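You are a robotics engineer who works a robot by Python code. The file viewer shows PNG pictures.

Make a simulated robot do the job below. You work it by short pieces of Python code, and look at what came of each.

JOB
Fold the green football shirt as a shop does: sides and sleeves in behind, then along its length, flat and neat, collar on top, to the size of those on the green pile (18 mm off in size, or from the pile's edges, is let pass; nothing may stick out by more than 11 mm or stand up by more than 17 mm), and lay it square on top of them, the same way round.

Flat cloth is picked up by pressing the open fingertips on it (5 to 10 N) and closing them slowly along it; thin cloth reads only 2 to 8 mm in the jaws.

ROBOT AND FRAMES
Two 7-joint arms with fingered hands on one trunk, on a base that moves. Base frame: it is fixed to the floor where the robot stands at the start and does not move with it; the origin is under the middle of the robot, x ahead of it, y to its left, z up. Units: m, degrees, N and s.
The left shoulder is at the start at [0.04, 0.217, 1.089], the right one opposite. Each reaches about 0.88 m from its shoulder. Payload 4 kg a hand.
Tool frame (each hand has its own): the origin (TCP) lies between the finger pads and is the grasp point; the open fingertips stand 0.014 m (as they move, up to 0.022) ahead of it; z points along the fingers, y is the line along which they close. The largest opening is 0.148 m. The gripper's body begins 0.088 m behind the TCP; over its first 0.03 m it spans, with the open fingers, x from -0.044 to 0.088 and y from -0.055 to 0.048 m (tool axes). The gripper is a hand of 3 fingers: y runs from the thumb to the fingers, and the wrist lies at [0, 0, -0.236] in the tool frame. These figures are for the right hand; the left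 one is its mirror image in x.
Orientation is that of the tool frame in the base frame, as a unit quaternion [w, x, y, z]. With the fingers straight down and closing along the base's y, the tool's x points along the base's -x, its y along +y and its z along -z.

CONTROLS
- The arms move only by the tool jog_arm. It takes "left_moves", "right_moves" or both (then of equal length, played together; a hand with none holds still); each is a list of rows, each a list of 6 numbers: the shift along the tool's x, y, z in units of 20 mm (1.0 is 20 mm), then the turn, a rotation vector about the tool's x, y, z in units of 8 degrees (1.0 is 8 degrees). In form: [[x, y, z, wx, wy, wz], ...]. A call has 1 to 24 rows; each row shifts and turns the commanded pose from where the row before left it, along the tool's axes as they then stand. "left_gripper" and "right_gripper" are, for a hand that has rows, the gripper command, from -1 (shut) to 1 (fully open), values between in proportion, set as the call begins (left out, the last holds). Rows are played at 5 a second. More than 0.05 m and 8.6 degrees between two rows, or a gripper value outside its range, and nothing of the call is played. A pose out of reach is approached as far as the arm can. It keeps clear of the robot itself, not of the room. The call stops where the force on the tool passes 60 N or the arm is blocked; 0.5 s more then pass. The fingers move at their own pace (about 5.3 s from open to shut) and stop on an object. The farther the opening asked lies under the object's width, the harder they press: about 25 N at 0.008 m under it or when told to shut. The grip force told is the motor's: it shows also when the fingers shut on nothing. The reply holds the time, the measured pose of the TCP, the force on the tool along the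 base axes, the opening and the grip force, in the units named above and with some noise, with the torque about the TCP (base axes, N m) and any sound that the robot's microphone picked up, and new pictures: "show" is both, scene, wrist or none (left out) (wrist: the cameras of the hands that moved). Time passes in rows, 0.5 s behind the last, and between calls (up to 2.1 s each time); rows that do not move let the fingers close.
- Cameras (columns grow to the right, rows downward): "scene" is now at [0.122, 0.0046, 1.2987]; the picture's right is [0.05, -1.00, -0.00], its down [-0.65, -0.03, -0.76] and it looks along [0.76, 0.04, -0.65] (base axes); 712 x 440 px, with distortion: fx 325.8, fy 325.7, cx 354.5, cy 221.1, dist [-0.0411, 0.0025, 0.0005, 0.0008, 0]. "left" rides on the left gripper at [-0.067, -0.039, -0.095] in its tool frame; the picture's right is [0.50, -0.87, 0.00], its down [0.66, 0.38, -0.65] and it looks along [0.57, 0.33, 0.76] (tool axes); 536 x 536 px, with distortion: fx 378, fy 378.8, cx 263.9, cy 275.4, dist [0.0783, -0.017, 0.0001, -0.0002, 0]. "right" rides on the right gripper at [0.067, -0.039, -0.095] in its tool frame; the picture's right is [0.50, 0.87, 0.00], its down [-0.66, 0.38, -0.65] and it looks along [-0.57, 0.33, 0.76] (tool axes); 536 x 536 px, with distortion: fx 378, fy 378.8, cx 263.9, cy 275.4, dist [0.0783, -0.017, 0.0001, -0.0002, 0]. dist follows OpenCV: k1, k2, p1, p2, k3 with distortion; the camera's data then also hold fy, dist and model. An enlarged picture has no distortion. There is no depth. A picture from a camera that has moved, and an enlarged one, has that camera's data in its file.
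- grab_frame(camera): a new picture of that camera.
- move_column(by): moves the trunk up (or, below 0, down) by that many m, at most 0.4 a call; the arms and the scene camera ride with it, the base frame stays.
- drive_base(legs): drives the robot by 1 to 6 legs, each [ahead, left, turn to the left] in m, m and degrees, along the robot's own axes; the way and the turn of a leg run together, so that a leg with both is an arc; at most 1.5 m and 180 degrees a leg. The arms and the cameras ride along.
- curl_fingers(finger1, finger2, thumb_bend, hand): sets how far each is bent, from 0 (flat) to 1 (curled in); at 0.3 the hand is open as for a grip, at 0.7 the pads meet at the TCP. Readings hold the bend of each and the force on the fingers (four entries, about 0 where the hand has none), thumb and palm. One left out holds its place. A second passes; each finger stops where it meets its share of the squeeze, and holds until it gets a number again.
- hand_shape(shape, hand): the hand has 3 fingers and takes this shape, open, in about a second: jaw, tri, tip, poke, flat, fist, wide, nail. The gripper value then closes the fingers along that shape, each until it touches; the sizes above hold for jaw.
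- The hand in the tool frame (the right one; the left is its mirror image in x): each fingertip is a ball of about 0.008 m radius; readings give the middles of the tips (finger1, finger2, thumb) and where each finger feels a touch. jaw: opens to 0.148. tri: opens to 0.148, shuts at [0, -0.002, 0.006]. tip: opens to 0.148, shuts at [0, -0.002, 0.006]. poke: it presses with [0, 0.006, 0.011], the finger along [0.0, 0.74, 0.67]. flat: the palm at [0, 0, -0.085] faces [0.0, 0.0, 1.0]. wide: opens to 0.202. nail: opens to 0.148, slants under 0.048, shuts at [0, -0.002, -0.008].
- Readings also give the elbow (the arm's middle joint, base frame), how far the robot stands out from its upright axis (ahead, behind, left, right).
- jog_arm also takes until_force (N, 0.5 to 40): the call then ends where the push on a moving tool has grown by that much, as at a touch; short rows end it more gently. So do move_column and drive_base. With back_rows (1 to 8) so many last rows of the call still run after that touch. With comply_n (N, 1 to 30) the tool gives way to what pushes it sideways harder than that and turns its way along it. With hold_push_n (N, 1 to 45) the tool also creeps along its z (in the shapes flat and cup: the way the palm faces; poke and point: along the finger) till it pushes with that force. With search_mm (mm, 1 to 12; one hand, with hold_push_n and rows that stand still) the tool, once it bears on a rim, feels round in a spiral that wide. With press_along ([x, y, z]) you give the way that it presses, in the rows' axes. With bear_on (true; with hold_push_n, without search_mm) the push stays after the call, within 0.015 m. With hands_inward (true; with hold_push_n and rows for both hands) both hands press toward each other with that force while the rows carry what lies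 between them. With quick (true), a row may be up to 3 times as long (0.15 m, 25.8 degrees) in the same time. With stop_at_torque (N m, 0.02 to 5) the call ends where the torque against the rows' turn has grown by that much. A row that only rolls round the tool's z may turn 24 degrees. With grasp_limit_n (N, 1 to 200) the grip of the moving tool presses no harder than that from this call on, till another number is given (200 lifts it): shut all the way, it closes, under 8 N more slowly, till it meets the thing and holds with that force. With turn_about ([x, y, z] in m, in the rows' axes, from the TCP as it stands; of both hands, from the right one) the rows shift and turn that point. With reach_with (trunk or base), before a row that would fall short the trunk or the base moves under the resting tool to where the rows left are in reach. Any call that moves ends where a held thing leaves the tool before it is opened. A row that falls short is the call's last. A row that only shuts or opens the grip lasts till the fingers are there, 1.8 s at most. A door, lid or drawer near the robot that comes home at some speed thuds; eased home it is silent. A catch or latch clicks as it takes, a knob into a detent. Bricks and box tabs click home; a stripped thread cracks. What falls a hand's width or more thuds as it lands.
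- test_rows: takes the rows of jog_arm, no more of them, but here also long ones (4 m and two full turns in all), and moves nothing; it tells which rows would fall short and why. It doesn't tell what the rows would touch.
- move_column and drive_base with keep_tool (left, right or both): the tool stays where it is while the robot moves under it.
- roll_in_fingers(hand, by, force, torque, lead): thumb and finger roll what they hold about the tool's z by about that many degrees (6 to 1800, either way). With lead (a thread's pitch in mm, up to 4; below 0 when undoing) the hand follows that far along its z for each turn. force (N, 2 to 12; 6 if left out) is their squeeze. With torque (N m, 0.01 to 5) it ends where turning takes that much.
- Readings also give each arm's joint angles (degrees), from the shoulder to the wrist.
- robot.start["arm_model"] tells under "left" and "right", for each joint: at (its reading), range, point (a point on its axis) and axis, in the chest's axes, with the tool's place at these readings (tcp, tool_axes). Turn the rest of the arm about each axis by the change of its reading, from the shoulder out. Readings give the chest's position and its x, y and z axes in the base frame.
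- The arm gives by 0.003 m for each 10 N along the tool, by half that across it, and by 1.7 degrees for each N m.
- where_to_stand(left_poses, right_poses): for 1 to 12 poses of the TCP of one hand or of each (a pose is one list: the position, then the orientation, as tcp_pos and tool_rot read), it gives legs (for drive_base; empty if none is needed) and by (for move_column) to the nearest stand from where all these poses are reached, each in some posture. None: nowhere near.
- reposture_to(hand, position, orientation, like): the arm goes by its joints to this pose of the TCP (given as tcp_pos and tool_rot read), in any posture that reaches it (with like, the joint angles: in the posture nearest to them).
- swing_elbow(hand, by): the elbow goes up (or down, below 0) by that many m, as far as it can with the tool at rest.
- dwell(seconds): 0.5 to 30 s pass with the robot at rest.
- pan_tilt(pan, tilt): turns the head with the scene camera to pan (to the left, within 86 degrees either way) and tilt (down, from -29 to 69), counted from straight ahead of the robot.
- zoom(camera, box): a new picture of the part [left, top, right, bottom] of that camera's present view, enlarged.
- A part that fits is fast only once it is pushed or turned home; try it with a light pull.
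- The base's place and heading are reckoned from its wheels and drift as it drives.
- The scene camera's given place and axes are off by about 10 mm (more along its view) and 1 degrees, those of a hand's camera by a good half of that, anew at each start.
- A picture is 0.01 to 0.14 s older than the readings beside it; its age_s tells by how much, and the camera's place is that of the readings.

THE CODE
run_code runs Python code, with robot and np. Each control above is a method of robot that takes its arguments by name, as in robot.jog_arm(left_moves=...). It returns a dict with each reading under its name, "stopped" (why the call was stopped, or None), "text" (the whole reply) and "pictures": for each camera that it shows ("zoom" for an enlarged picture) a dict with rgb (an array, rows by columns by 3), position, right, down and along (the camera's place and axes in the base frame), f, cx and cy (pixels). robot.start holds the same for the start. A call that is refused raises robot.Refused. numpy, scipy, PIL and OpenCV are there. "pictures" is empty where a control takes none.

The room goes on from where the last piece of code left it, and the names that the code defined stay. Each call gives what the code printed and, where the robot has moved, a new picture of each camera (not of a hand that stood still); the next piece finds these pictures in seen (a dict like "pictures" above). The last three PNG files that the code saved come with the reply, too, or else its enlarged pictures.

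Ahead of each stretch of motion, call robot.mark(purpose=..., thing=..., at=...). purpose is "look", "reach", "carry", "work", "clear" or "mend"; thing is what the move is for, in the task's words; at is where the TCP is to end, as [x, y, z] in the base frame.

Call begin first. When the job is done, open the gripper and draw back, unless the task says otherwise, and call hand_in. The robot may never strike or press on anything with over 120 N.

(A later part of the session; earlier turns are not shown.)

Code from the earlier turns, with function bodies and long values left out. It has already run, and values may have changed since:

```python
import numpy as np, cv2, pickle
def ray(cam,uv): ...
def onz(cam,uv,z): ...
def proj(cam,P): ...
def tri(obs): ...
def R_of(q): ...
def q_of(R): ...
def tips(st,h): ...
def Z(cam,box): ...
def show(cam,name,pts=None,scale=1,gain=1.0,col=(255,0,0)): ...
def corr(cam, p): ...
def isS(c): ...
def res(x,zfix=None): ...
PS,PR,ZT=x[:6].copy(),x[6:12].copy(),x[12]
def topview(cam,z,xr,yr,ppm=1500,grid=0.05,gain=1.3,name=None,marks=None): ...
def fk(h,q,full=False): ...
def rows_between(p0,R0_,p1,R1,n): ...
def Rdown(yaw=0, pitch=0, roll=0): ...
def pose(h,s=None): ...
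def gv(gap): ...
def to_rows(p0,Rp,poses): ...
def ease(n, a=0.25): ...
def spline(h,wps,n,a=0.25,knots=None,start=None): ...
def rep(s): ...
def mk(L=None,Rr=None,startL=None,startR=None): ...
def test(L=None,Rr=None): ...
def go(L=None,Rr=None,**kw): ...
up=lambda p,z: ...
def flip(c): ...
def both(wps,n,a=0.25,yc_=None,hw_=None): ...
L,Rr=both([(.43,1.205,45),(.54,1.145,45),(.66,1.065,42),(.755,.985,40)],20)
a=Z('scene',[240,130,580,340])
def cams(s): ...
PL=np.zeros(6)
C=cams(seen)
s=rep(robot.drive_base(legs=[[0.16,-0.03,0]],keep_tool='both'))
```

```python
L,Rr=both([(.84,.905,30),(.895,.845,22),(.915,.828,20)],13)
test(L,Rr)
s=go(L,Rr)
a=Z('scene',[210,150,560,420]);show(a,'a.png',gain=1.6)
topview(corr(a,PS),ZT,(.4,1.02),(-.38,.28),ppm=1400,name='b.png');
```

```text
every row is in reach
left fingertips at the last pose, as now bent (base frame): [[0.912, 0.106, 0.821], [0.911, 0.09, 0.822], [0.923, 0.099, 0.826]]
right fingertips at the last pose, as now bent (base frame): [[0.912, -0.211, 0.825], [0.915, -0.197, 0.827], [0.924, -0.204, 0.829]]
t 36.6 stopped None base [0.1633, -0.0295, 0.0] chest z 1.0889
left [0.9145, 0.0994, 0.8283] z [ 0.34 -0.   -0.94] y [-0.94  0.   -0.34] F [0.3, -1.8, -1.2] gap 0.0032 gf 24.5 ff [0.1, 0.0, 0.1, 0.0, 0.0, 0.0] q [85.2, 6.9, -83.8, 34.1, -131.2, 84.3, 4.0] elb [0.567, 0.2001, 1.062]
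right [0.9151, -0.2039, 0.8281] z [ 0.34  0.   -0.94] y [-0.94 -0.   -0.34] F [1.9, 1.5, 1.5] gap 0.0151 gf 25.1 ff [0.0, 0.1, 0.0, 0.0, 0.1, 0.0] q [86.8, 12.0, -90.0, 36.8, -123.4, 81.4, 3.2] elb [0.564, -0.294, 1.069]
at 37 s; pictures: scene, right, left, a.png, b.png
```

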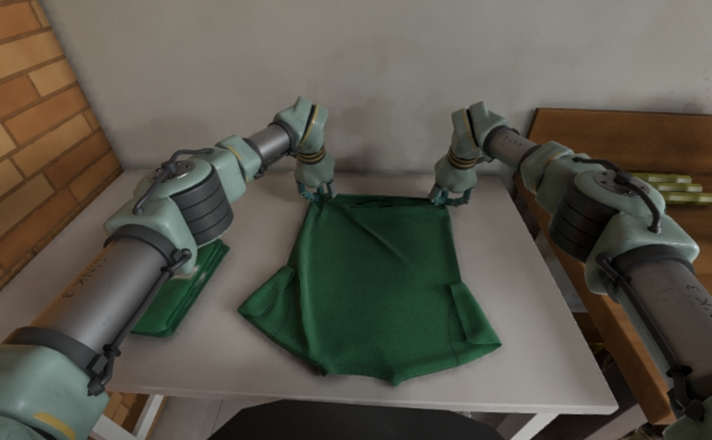

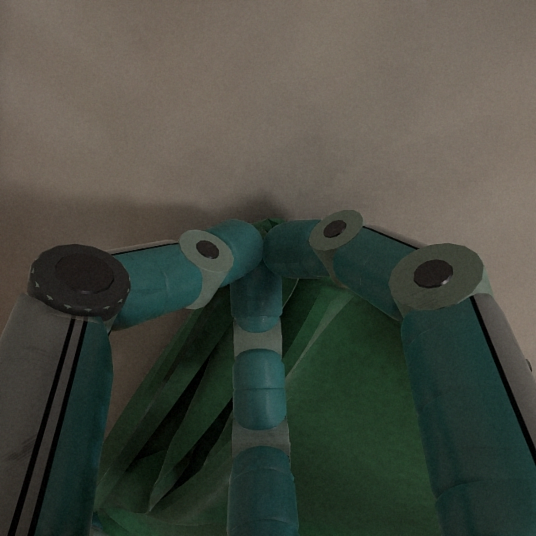

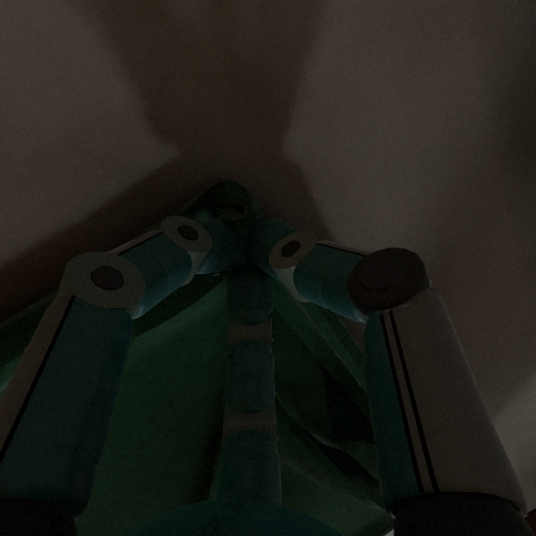

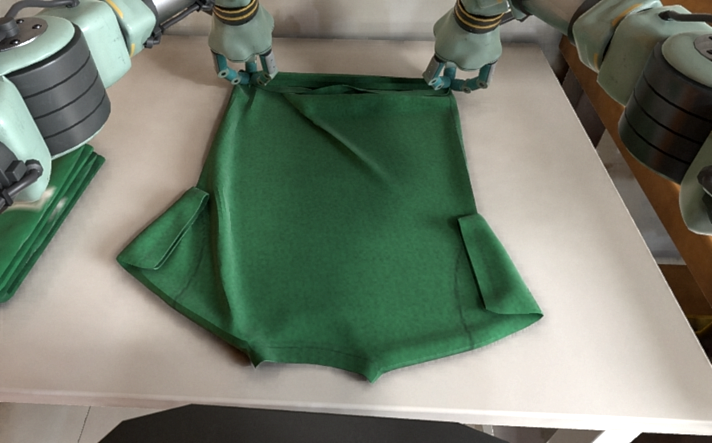

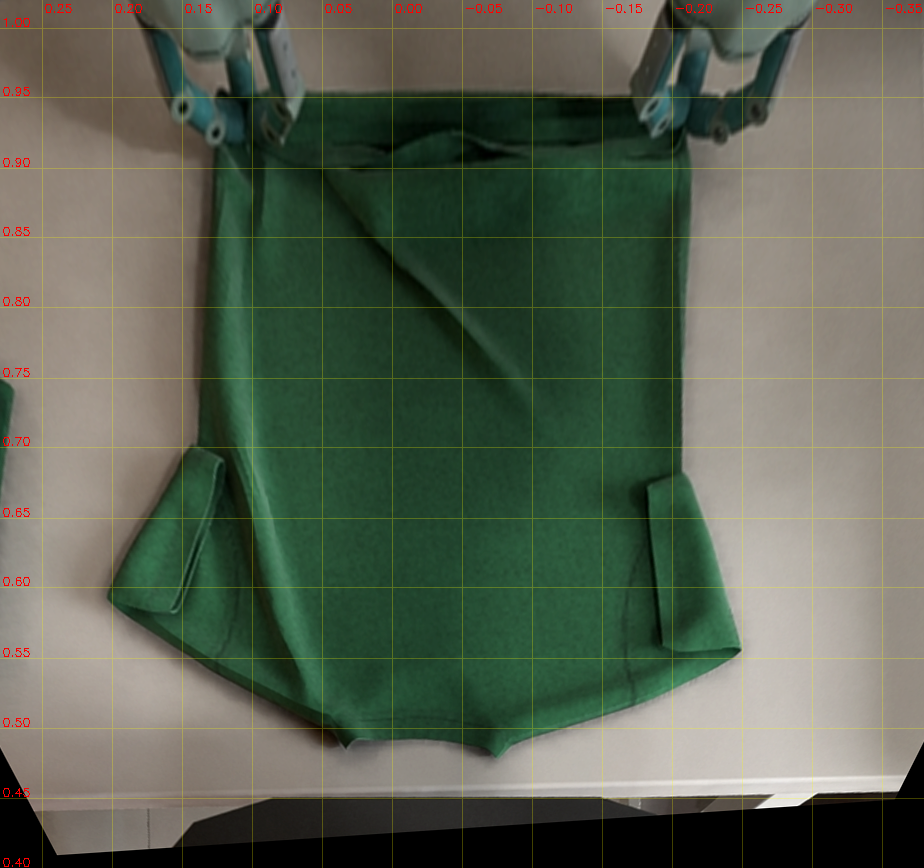

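```python
a=Z('scene',[290,160,480,260]);b=Z('right',[60,200,400,536]);c=Z('left',[130,150,470,490])
show(a,'a.png',gain=1.9);show(b,'b.png',gain=2.6);show(c,'c.png',gain=6)
```

```text
at 37 s; pictures: a.png, b.png, c.png
```

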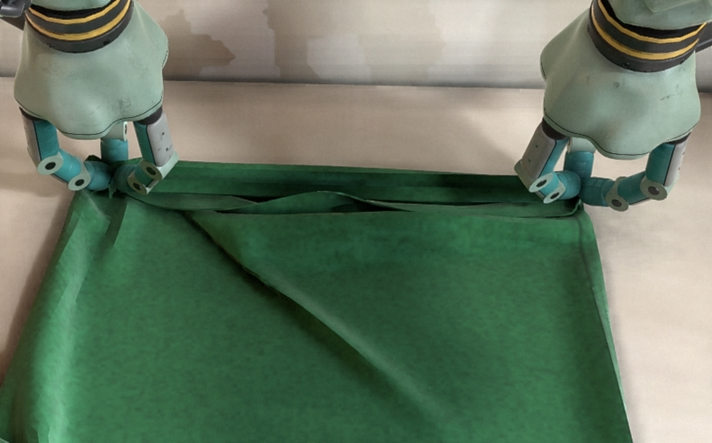

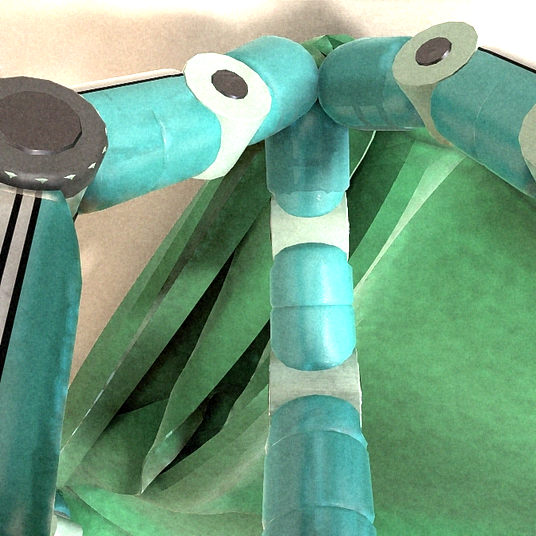

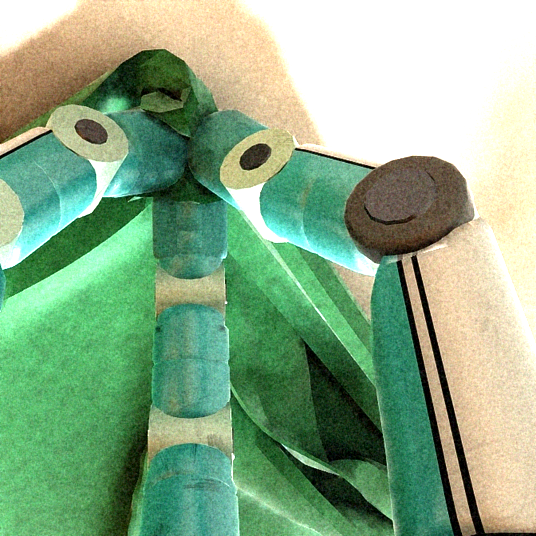

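```python
robot.mark(purpose='clear',thing='hem of the green football shirt',at=[0.91,-0.215,0.9])
def seg(h,p0,R0_,p1,R1,n,a=0): return spline(h,[(np.array(p1),R1)],n,a,start=(np.array(p0),R0_))
out={}
for h,sg in(('left',1),('right',-1)):
    p,R=pose(h);p1=p+[.014,sg*.016,.002];p2=p1+[-.005,sg*.005,.075]
    out[h]=seg(h,p,R,p1,Rdown(90,22),7)+seg(h,p1,Rdown(90,22),p2,Rdown(90,25),6,.3)
s=go(out['left'],out['right'],left_gripper=gv(.04),right_gripper=gv(.04))
a=Z('scene',[210,150,560,420]);show(a,'a.png',gain=1.6)
topview(corr(a,PS),ZT,(.4,1.02),(-.38,.28),ppm=1400,name='b.png');
c=Z('scene',[280,160,490,260]);show(c,'c.png',gain=1.9)
```

```text
t 40.5 stopped None base [0.1633, -0.0295, 0.0] chest z 1.0889
left [0.9236, 0.12, 0.9057] z [ 0.42  0.01 -0.91] y [-0.91 -0.   -0.42] F [-0.4, -0.7, -1.7] gap 0.0392 gf 0.0 ff [0.1, 0.0, 0.1, 0.1, 0.1, 0.1] q [91.6, 12.2, -84.9, 42.6, -131.7, 87.4, 6.3] elb [0.564, 0.233, 1.103]
right [0.9238, -0.2244, 0.9053] z [ 0.42 -0.   -0.91] y [-0.91  0.   -0.42] F [3.1, 0.5, 1.8] gap 0.0408 gf 0.0 ff [0.0, 0.0, 0.0, 0.0, 0.0, 0.0] q [93.4, 17.2, -90.7, 45.0, -124.4, 83.5, 5.9] elb [0.559, -0.327, 1.111]
at 40 s; pictures: scene, right, left, a.png, b.png, c.png
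```

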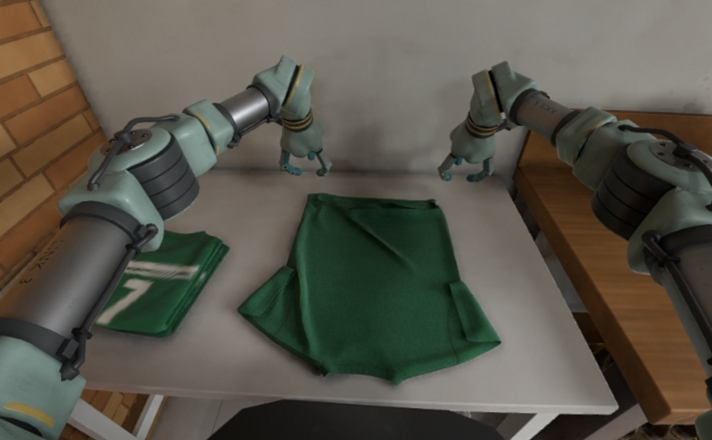

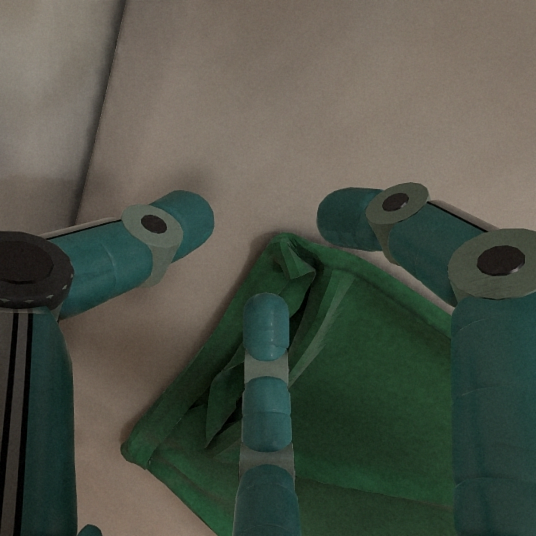

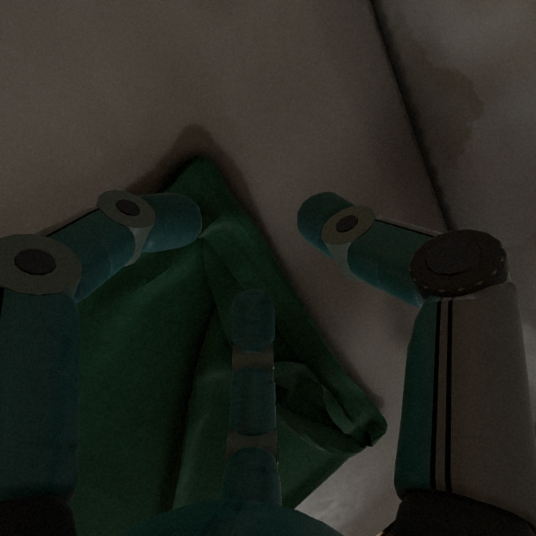

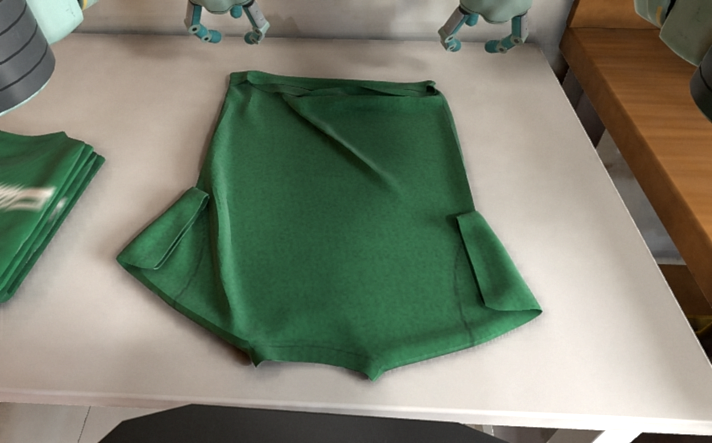

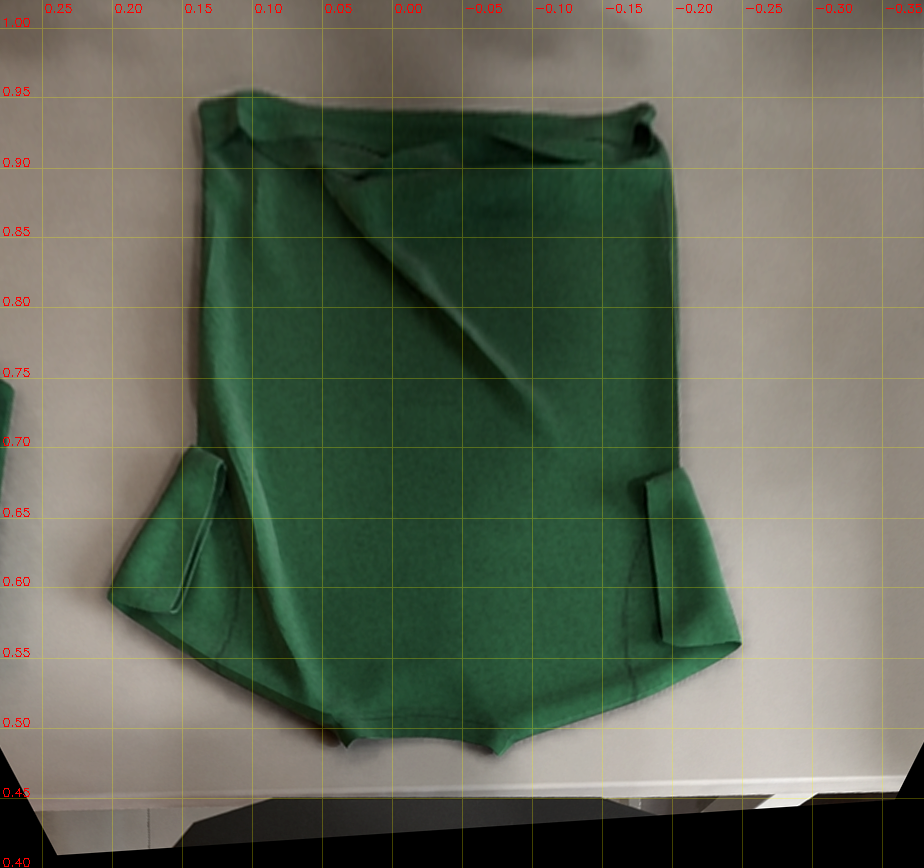

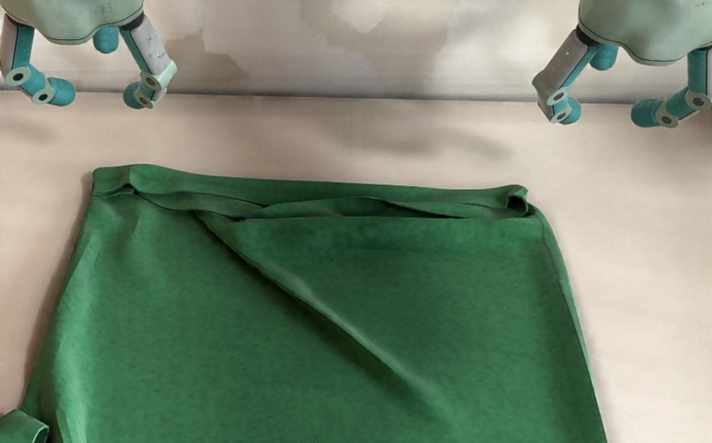

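```python
b=Z('right',[170,215,400,445]);c=Z('left',[130,135,410,470]);d=Z('right',[100,330,306,536])
show(b,'a.png',gain=2.8);show(c,'b.png',gain=6.5);show(d,'c.png',gain=2.8)
```

```text
at 40 s; pictures: a.png, b.png, c.png
```

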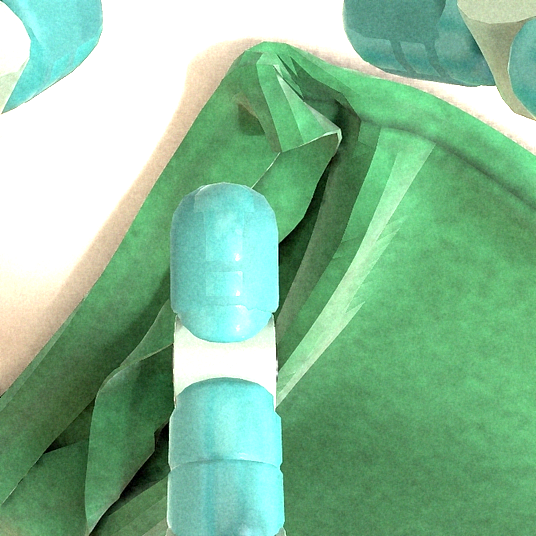

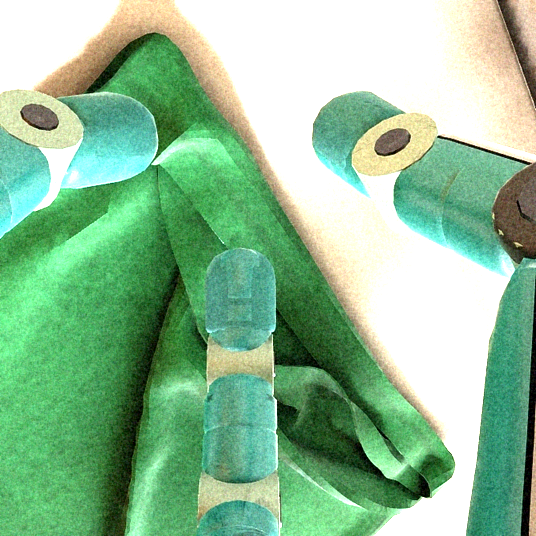

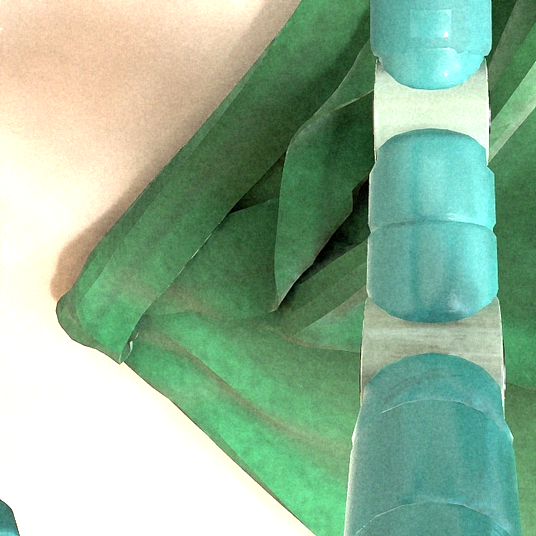

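```python
C=cams(seen)
topview(C['left'],.812,(.82,1.0),(-.05,.2),ppm=3200,grid=.02,name='a.png',gain=6)
topview(C['right'],.812,(.82,1.0),(-.25,0.0),ppm=3200,grid=.02,name='b.png',gain=2.6)
c=Z('scene',[280,160,490,260])
topview(corr(c,PS),.812,(.82,1.0),(-.25,.2),ppm=2400,grid=.02,name='c.png',gain=1.9);
```

```text
at 40 s; pictures: a.png, b.png, c.png
```

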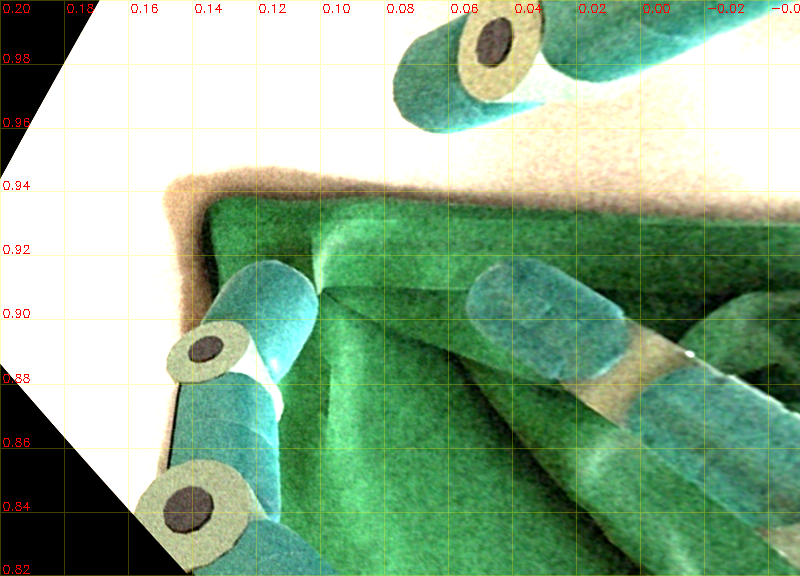

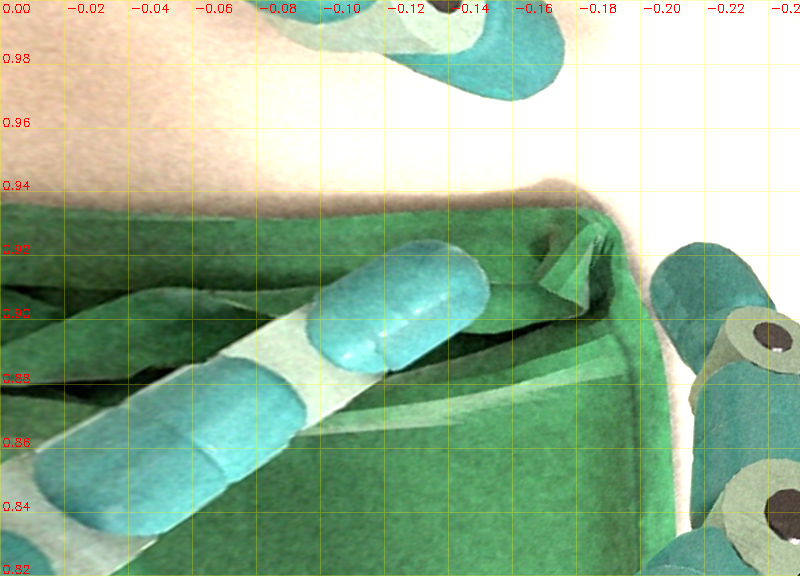

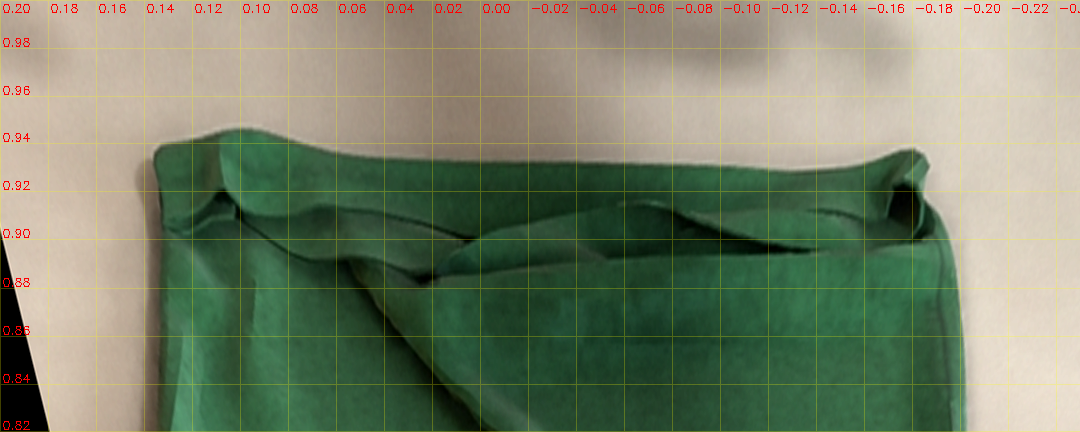

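```python
def ball(p,R,off=(0,.0138,.006)): return (np.array(p,float)-R@np.array(off),R)
robot.mark(purpose='mend',thing='smooth the turned-up hem of the green football shirt',at=[0.98,-0.163,0.83])
out={}
for h,y,sg in(('left',.094,1),('right',-.148,-1)):
    a1=spline(h,[ball([.905,y,.85],Rdown(90,29)),ball([.913,y,.8155],Rdown(90,31))],9)
    a2=[ball([.913+.062*f,y+sg*.016*f,.8145],Rdown(90,31+13*f)) for f in ease(12,.15)]
    out[h]=a1+a2
test(out['left'],out['right'])
```

```text
every row is in reach
left fingertips at the last pose, as now bent (base frame): [[0.975, 0.134, 0.814], [0.975, 0.085, 0.814], [1.006, 0.11, 0.844]]
right fingertips at the last pose, as now bent (base frame): [[0.976, -0.188, 0.815], [0.976, -0.139, 0.815], [1.006, -0.164, 0.844]]
at 40 s; pictures: scene
```

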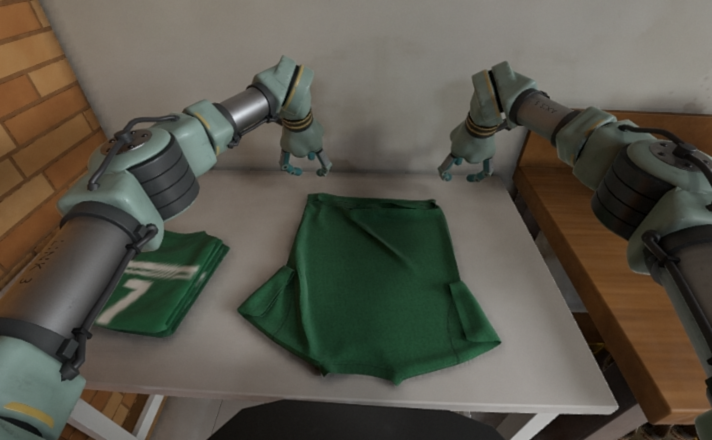

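```python
s=go(out['left'][:15],out['right'][:15])
print(tips(s,'left'),tips(s,'right'))
a=Z('scene',[210,150,560,420])
topview(corr(a,PS),ZT,(.4,1.02),(-.38,.28),ppm=1400,name='b.png');
c=Z('scene',[280,160,490,260]);show(c,'c.png',gain=1.9)
```

```text
t 44.1 stopped None base [0.1633, -0.0295, 0.0] chest z 1.0889
left [0.9521, 0.1023, 0.8272] z [ 0.61 -0.   -0.79] y [-0.79 -0.   -0.61] F [-0.7, -0.8, -2.7] gap 0.0392 gf 0.1 ff [0.0, 0.1, 0.0, 0.0, 0.1, 0.0] q [80.9, 13.3, -83.5, 49.3, -143.2, 67.7, 25.2] elb [0.56, 0.241, 1.036]
right [0.9515, -0.156, 0.8282] z [ 0.61  0.   -0.79] y [-0.79  0.   -0.61] F [3.2, 0.4, 2.8] gap 0.0408 gf 0.1 ff [0.0, 0.0, 0.0, 0.1, 0.1, 0.0] q [83.5, 12.4, -90.5, 48.8, -137.6, 65.0, 28.8] elb [0.562, -0.297, 1.049]
[[0.9447 0.1259 0.8137]
 [0.9441 0.0777 0.8134]
 [0.9776 0.1026 0.839 ]] [[ 0.9436 -0.1794  0.8145]
 [ 0.9439 -0.1311  0.8155]
 [ 0.9771 -0.1558  0.8406]]
at 44 s; pictures: scene, right, left, b.png, c.png
```

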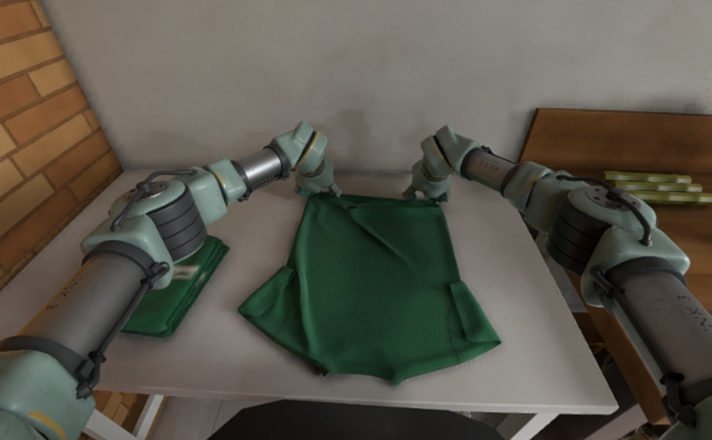

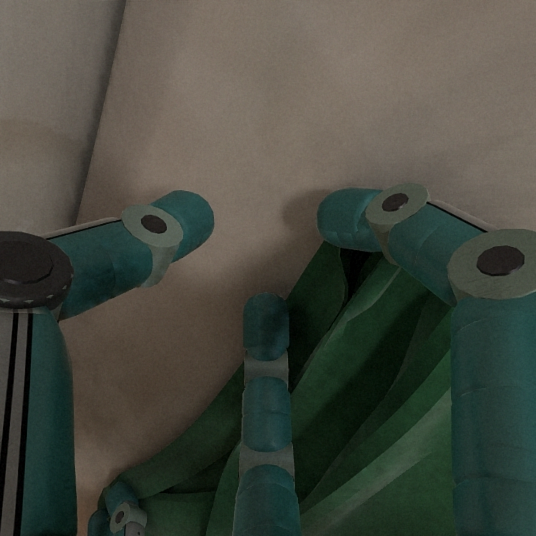

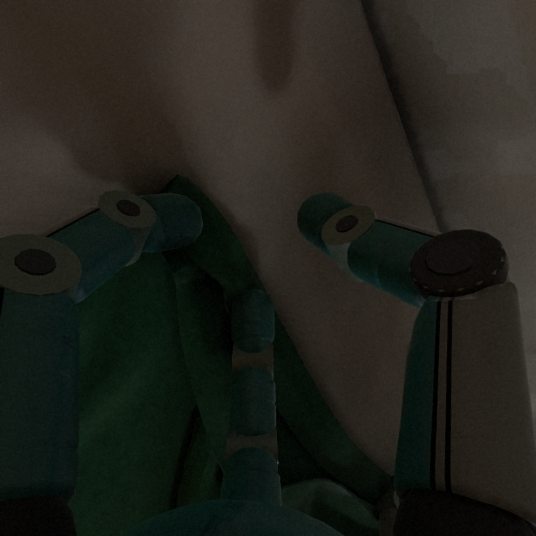

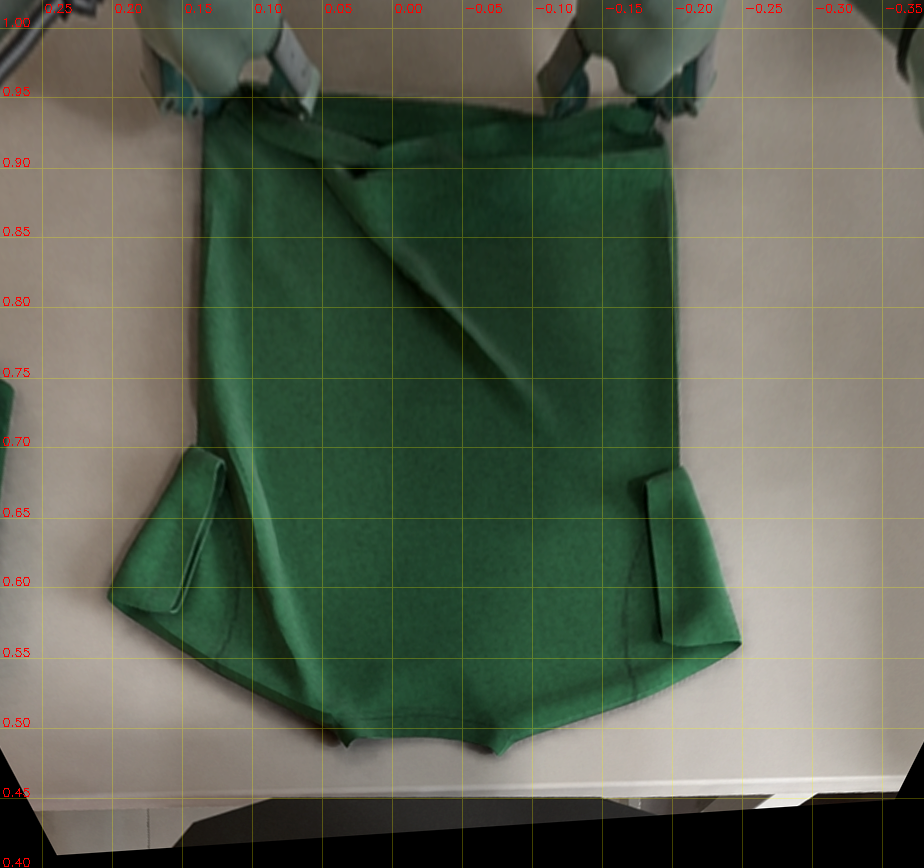

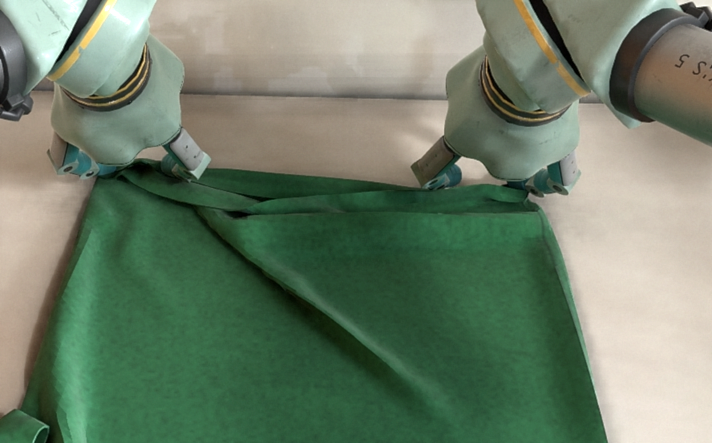

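```python
o2={}
for h,y,sg in(('left',.094,1),('right',-.148,-1)):
    o2[h]=[ball([.913+.062*f,y+sg*.018*f,.8122],Rdown(90,31+13*f)) for f in (.52,.58,.67,.77,.86,.94,1)]
    o2[h]+=spline(h,[ball([.972,y+sg*.025,.885],Rdown(90,44))],6,start=o2[h][-1])
s=go(o2['left'],o2['right'])
a=Z('scene',[210,150,560,420])
topview(corr(a,PS),ZT,(.4,1.02),(-.38,.28),ppm=1400,name='b.png');
c=Z('scene',[280,160,490,260]);show(c,'c.png',gain=1.9)
```

```text
t 47.4 stopped None base [0.1633, -0.0295, 0.0] chest z 1.0889
left [0.9771, 0.1194, 0.8988] z [ 0.7   0.   -0.72] y [-0.72  0.   -0.7 ] F [-0.6, -0.6, -3.8] gap 0.0392 gf 0.1 ff [0.0, 0.0, 0.0, 0.0, 0.1, 0.1] q [85.7, 15.1, -82.7, 50.1, -143.9, 66.5, 24.6] elb [0.561, 0.252, 1.066]
right [0.978, -0.1731, 0.899] z [ 0.69 -0.   -0.72] y [-0.72 -0.01 -0.69] F [4.6, 0.2, 2.6] gap 0.0408 gf 0.0 ff [0.0, 0.0, 0.0, 0.0, 0.1, 0.0] q [88.3, 14.0, -89.5, 49.0, -138.3, 63.5, 27.7] elb [0.563, -0.307, 1.079]
at 47 s; pictures: scene, right, left, b.png, c.png
```

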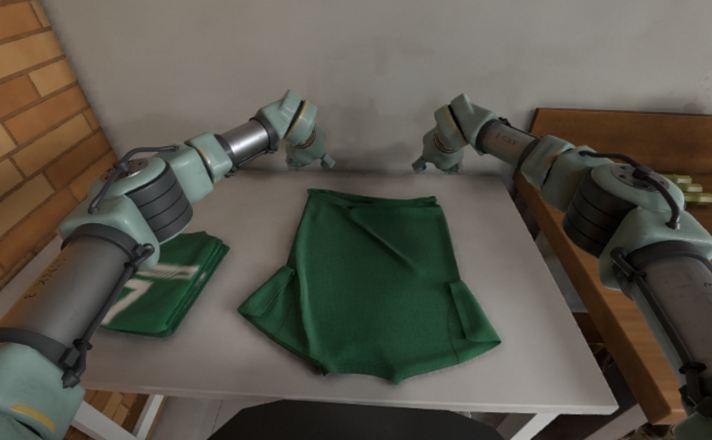

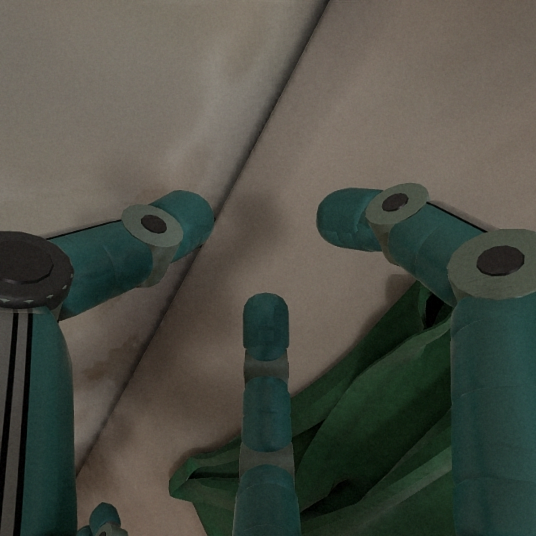

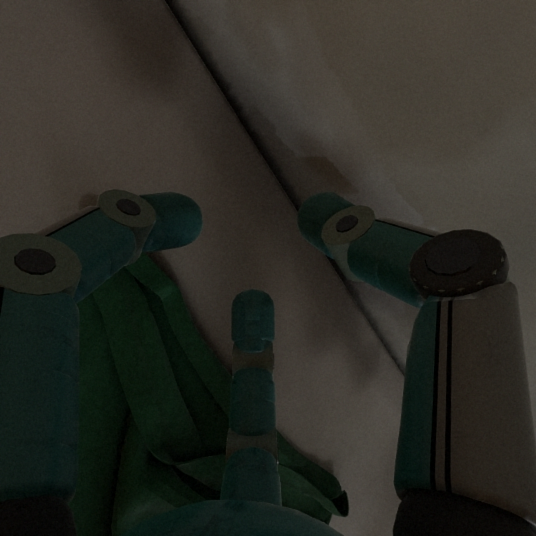

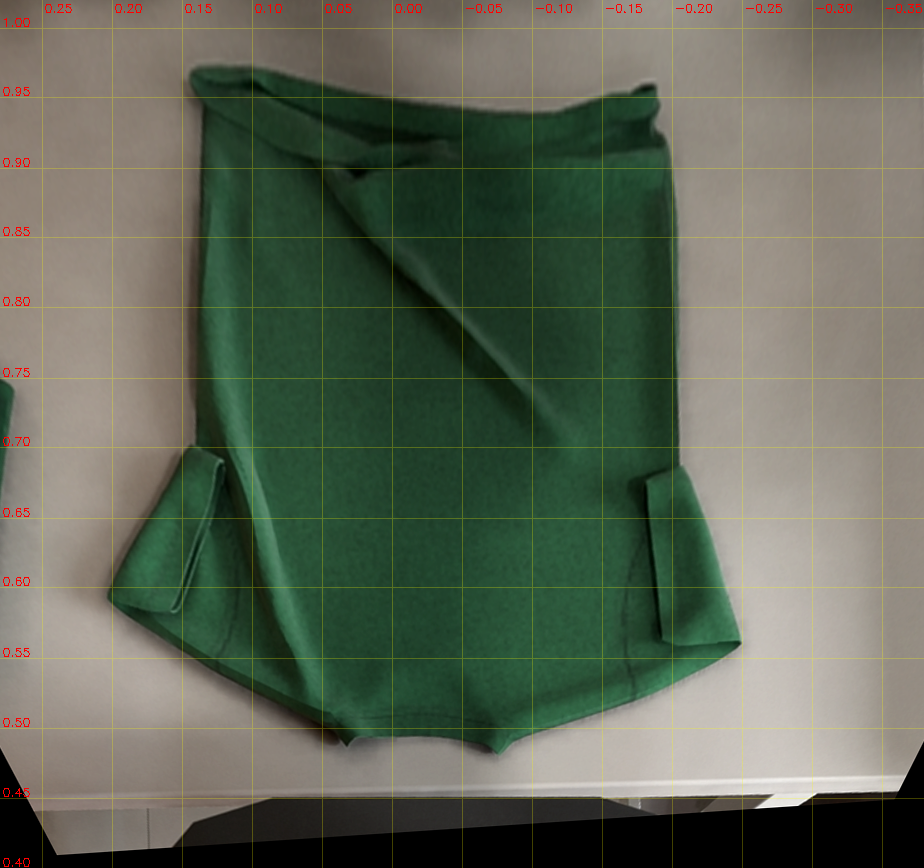

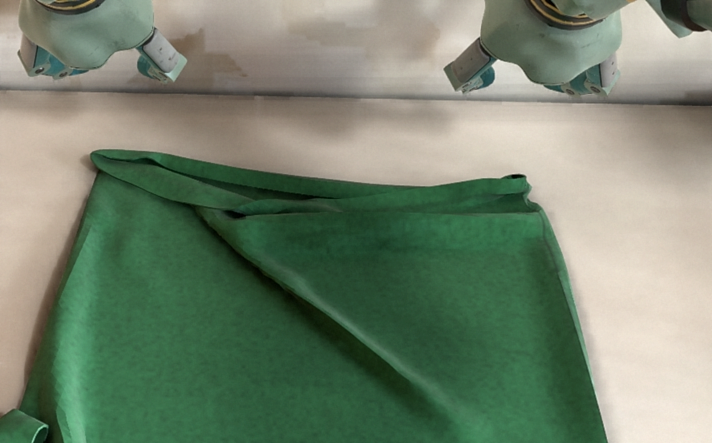

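```python
b=Z('right',[160,260,460,536]);c=Z('left',[70,240,366,536]);d=Z('scene',[298,170,448,240])
show(b,'a.png',gain=3.2);show(c,'b.png',gain=7);show(d,'c.png',gain=2.2,scale=1.5)
```

```text
at 47 s; pictures: a.png, b.png, c.png
```

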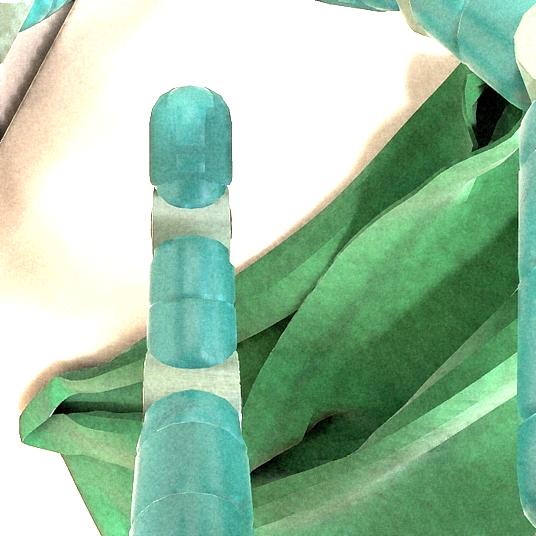

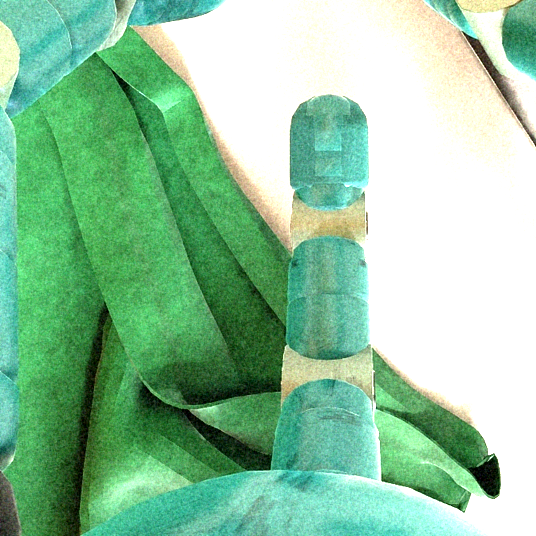

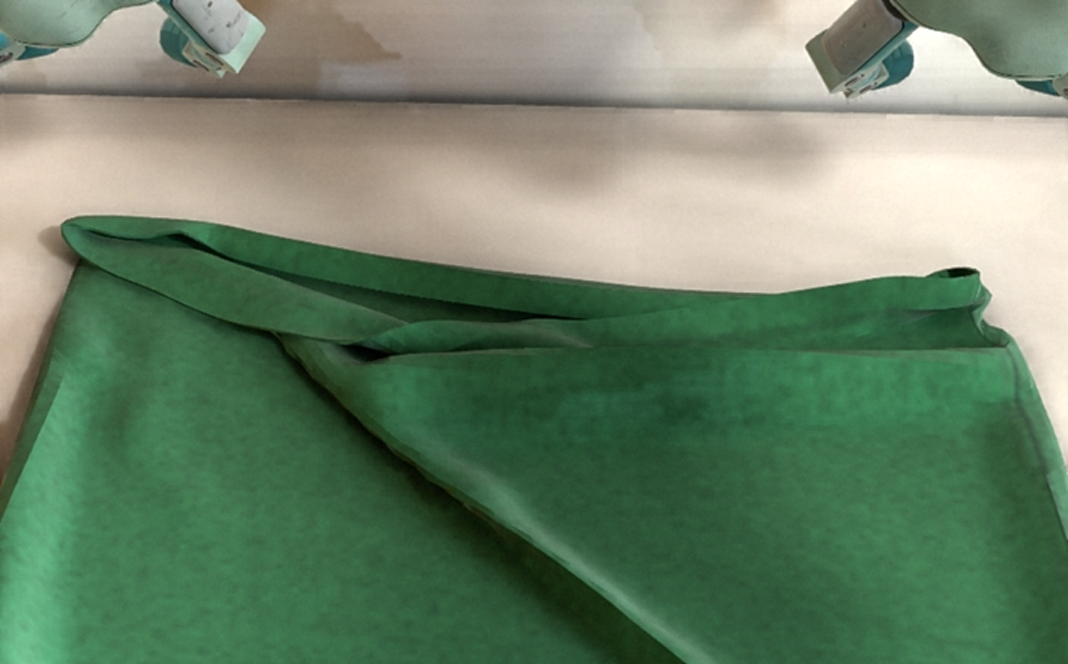

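```python
dS=corr(d,PS);bR=corr(b,PR)
print(tri([(dS,(62/1.5,229/1.5)),(bR,(21,441))]))
print(tri([(dS,(978/1.5,270/1.5)),(c,(497,458))]))
print(tri([(dS,(372/1.5,343/1.5)),(c,(190,408))]))
C=cams(seen)
topview(C['left'],.810,(.84,1.0),(-.22,.2),ppm=2400,grid=.02,name='a.png',gain=6)
topview(C['right'],.810,(.84,1.0),(-.22,.2),ppm=2400,grid=.02,name='b.png',gain=2.6)
topview(dS,.810,(.84,1.0),(-.22,.2),ppm=2400,grid=.02,name='c.png',gain=1.9);
```

```text
(array([0.9548, 0.1417, 0.8115]), [array([-0.2, -0.2]), array([ 0.1, -0. ])])
(array([ 0.9473, -0.1859,  0.8087]), [array([-3.9,  7.6]), array([8.8, 1.9])])
(array([0.8929, 0.0212, 0.8161]), [array([ 4.6, -4.5]), array([-10.6,  -1.5])])
at 47 s; pictures: a.png, b.png, c.png
```

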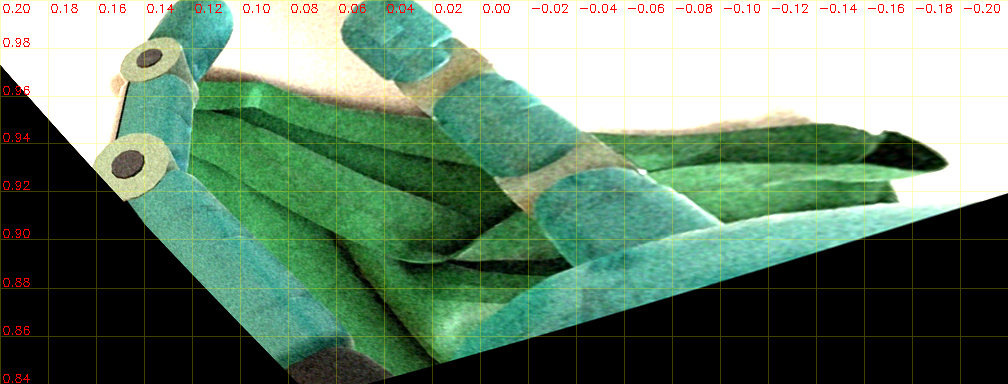

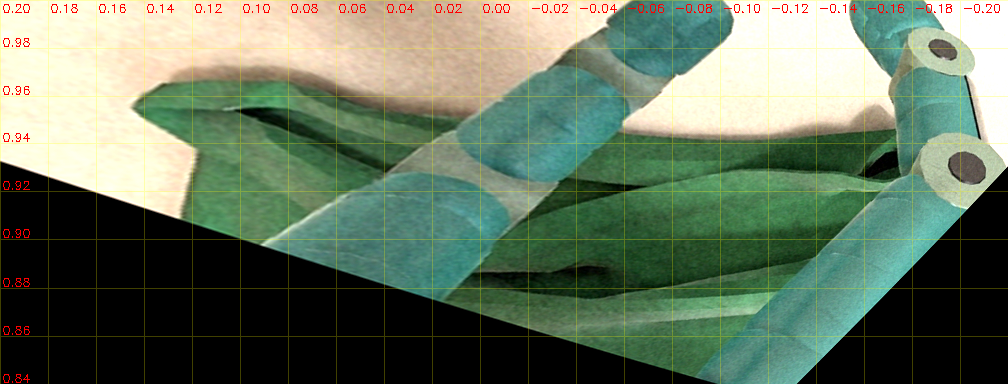

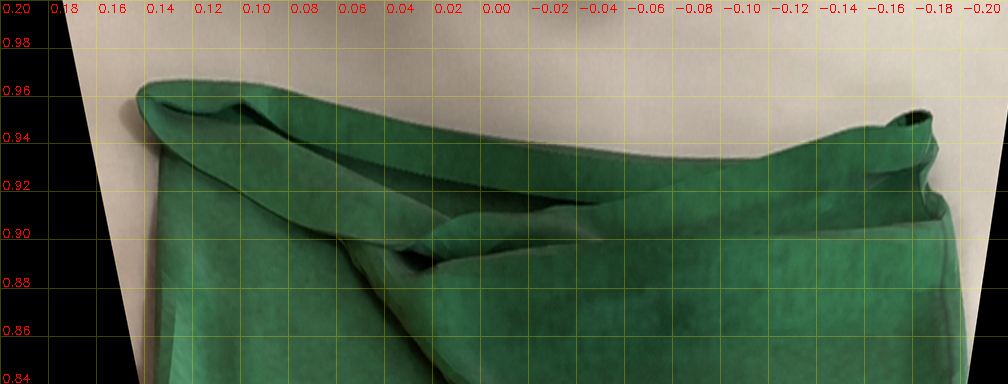

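```python
a=Z('scene',[225,250,515,400]);aS=corr(a,PS)
topview(aS,.807,(.44,.72),(-.28,.24),ppm=2000,grid=.02,name='a.png',gain=1.7)
cL=np.array([.548,.100,0]);cR=np.array([.526,-.148,0])
RL=Rdown(60);RR=Rdown(111)
L=spline('left',[(np.array([.76,.11,.92]),Rdown(76,22)),(up(cL,.865),RL)],16);Rr=spline('right',[(np.array([.76,-.165,.92]),Rdown(100,22)),(up(cR,.865),RR)],16)
def hang(y,yaw): return [(np.array([.54,y,.82]),Rdown(yaw)),(np.array([.74,y,1.02]),Rdown(yaw,25)),(np.array([.93,y,1.29]),Rdown(yaw,60)),(np.array([.70,y,1.03]),Rdown(yaw,25)),(np.array([.50,y,.87]),Rdown(yaw,3)),(np.array([.465,y,.818]),Rdown(yaw,0))]
print(robot.test_rows(left_moves=to_rows(*pose('left'),L[3::4]+hang(.08,66)),right_moves=to_rows(*pose('right'),Rr[3::4]+hang(-.165,114)))['text'])
```

```text
every row is in reach
left fingertips at the last pose, as now bent (base frame): [[0.463, 0.108, 0.811], [0.442, 0.063, 0.811], [0.491, 0.069, 0.812]]
right fingertips at the last pose, as now bent (base frame): [[0.462, -0.192, 0.811], [0.442, -0.147, 0.811], [0.491, -0.153, 0.811]]
at 47 s; pictures: scene, a.png
```

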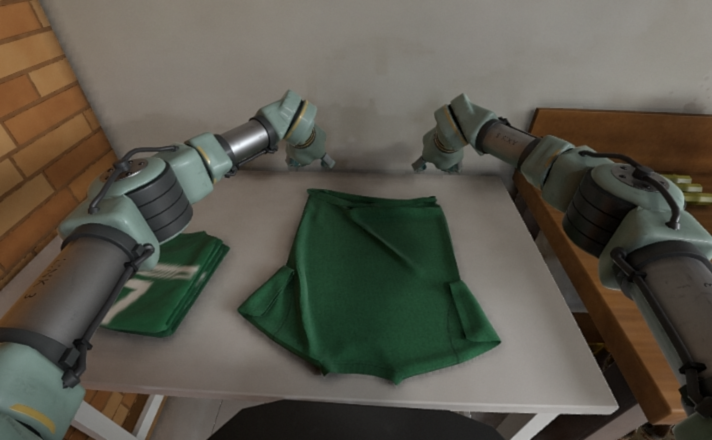

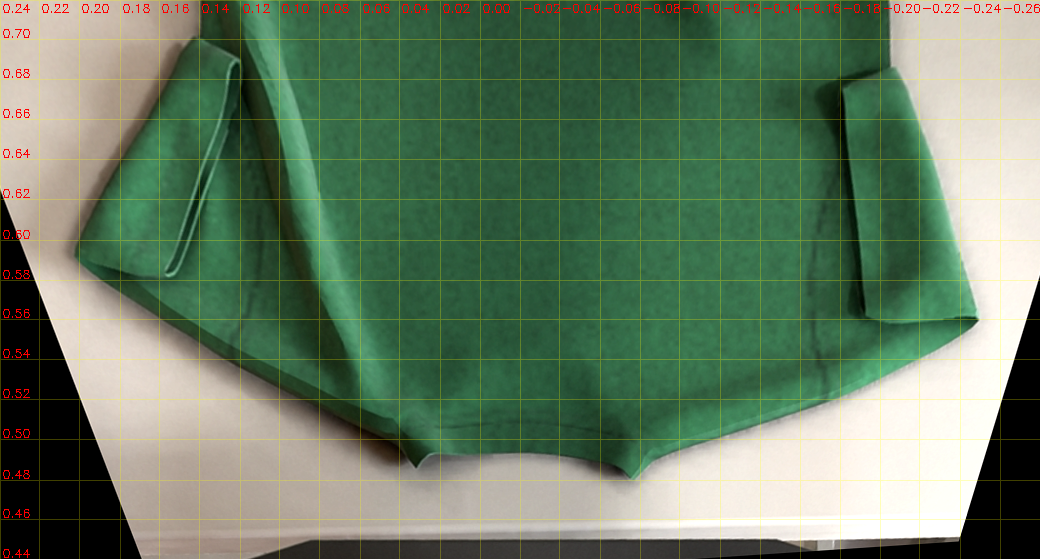

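```python
cL=np.array([.543,.1005,0]);cR=np.array([.526,-.149,0])
RL=Rdown(63);RR=Rdown(109)
robot.mark(purpose='mend',thing='shoulders of the green football shirt, to shake it out flat',at=[.526,-.149,.817])
L=spline('left',[(np.array([.76,.11,.915]),Rdown(76,22)),(up(cL,.85),RL)],17);Rr=spline('right',[(np.array([.76,-.165,.915]),Rdown(100,22)),(up(cR,.85),RR)],17)
s=go(L,Rr,left_gripper=gv(.029),right_gripper=gv(.029),show='both')
C=cams(s['pictures'])
topview(C['left'],ZT,(.46,.64),(0,.2),ppm=3200,grid=.02,name='a.png',marks=tips(s,'left'),gain=3)
topview(C['right'],ZT,(.46,.64),(-.25,-.05),ppm=3200,grid=.02,name='b.png',marks=tips(s,'right'),gain=1.6);
```

```text
t 52.3 stopped None base [0.1633, -0.0295, 0.0] chest z 1.0905
left [0.5439, 0.1009, 0.8499] z [ 0. -0. -1.] y [-0.89  0.45 -0.  ] F [0.2, 0.1, 0.0] gap 0.0278 gf 0.0 ff [0.0, 0.1, 0.1, 0.1, 0.0, 0.1] q [89.8, 36.7, -90.5, 127.3, -125.5, 108.6, 28.8] elb [0.512, 0.38, 1.09]
right [0.526, -0.1483, 0.8493] z [ 0.  0. -1.] y [-0.94 -0.33 -0.  ] F [0.3, 0.7, 0.2] gap 0.0284 gf 0.0 ff [0.1, 0.0, 0.0, 0.0, 0.0, 0.0] q [93.8, 34.1, -95.5, 130.4, -122.4, 102.9, 44.9] elb [0.52, -0.428, 1.11]
at 52 s; pictures: scene, right, left, a.png, b.png
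```

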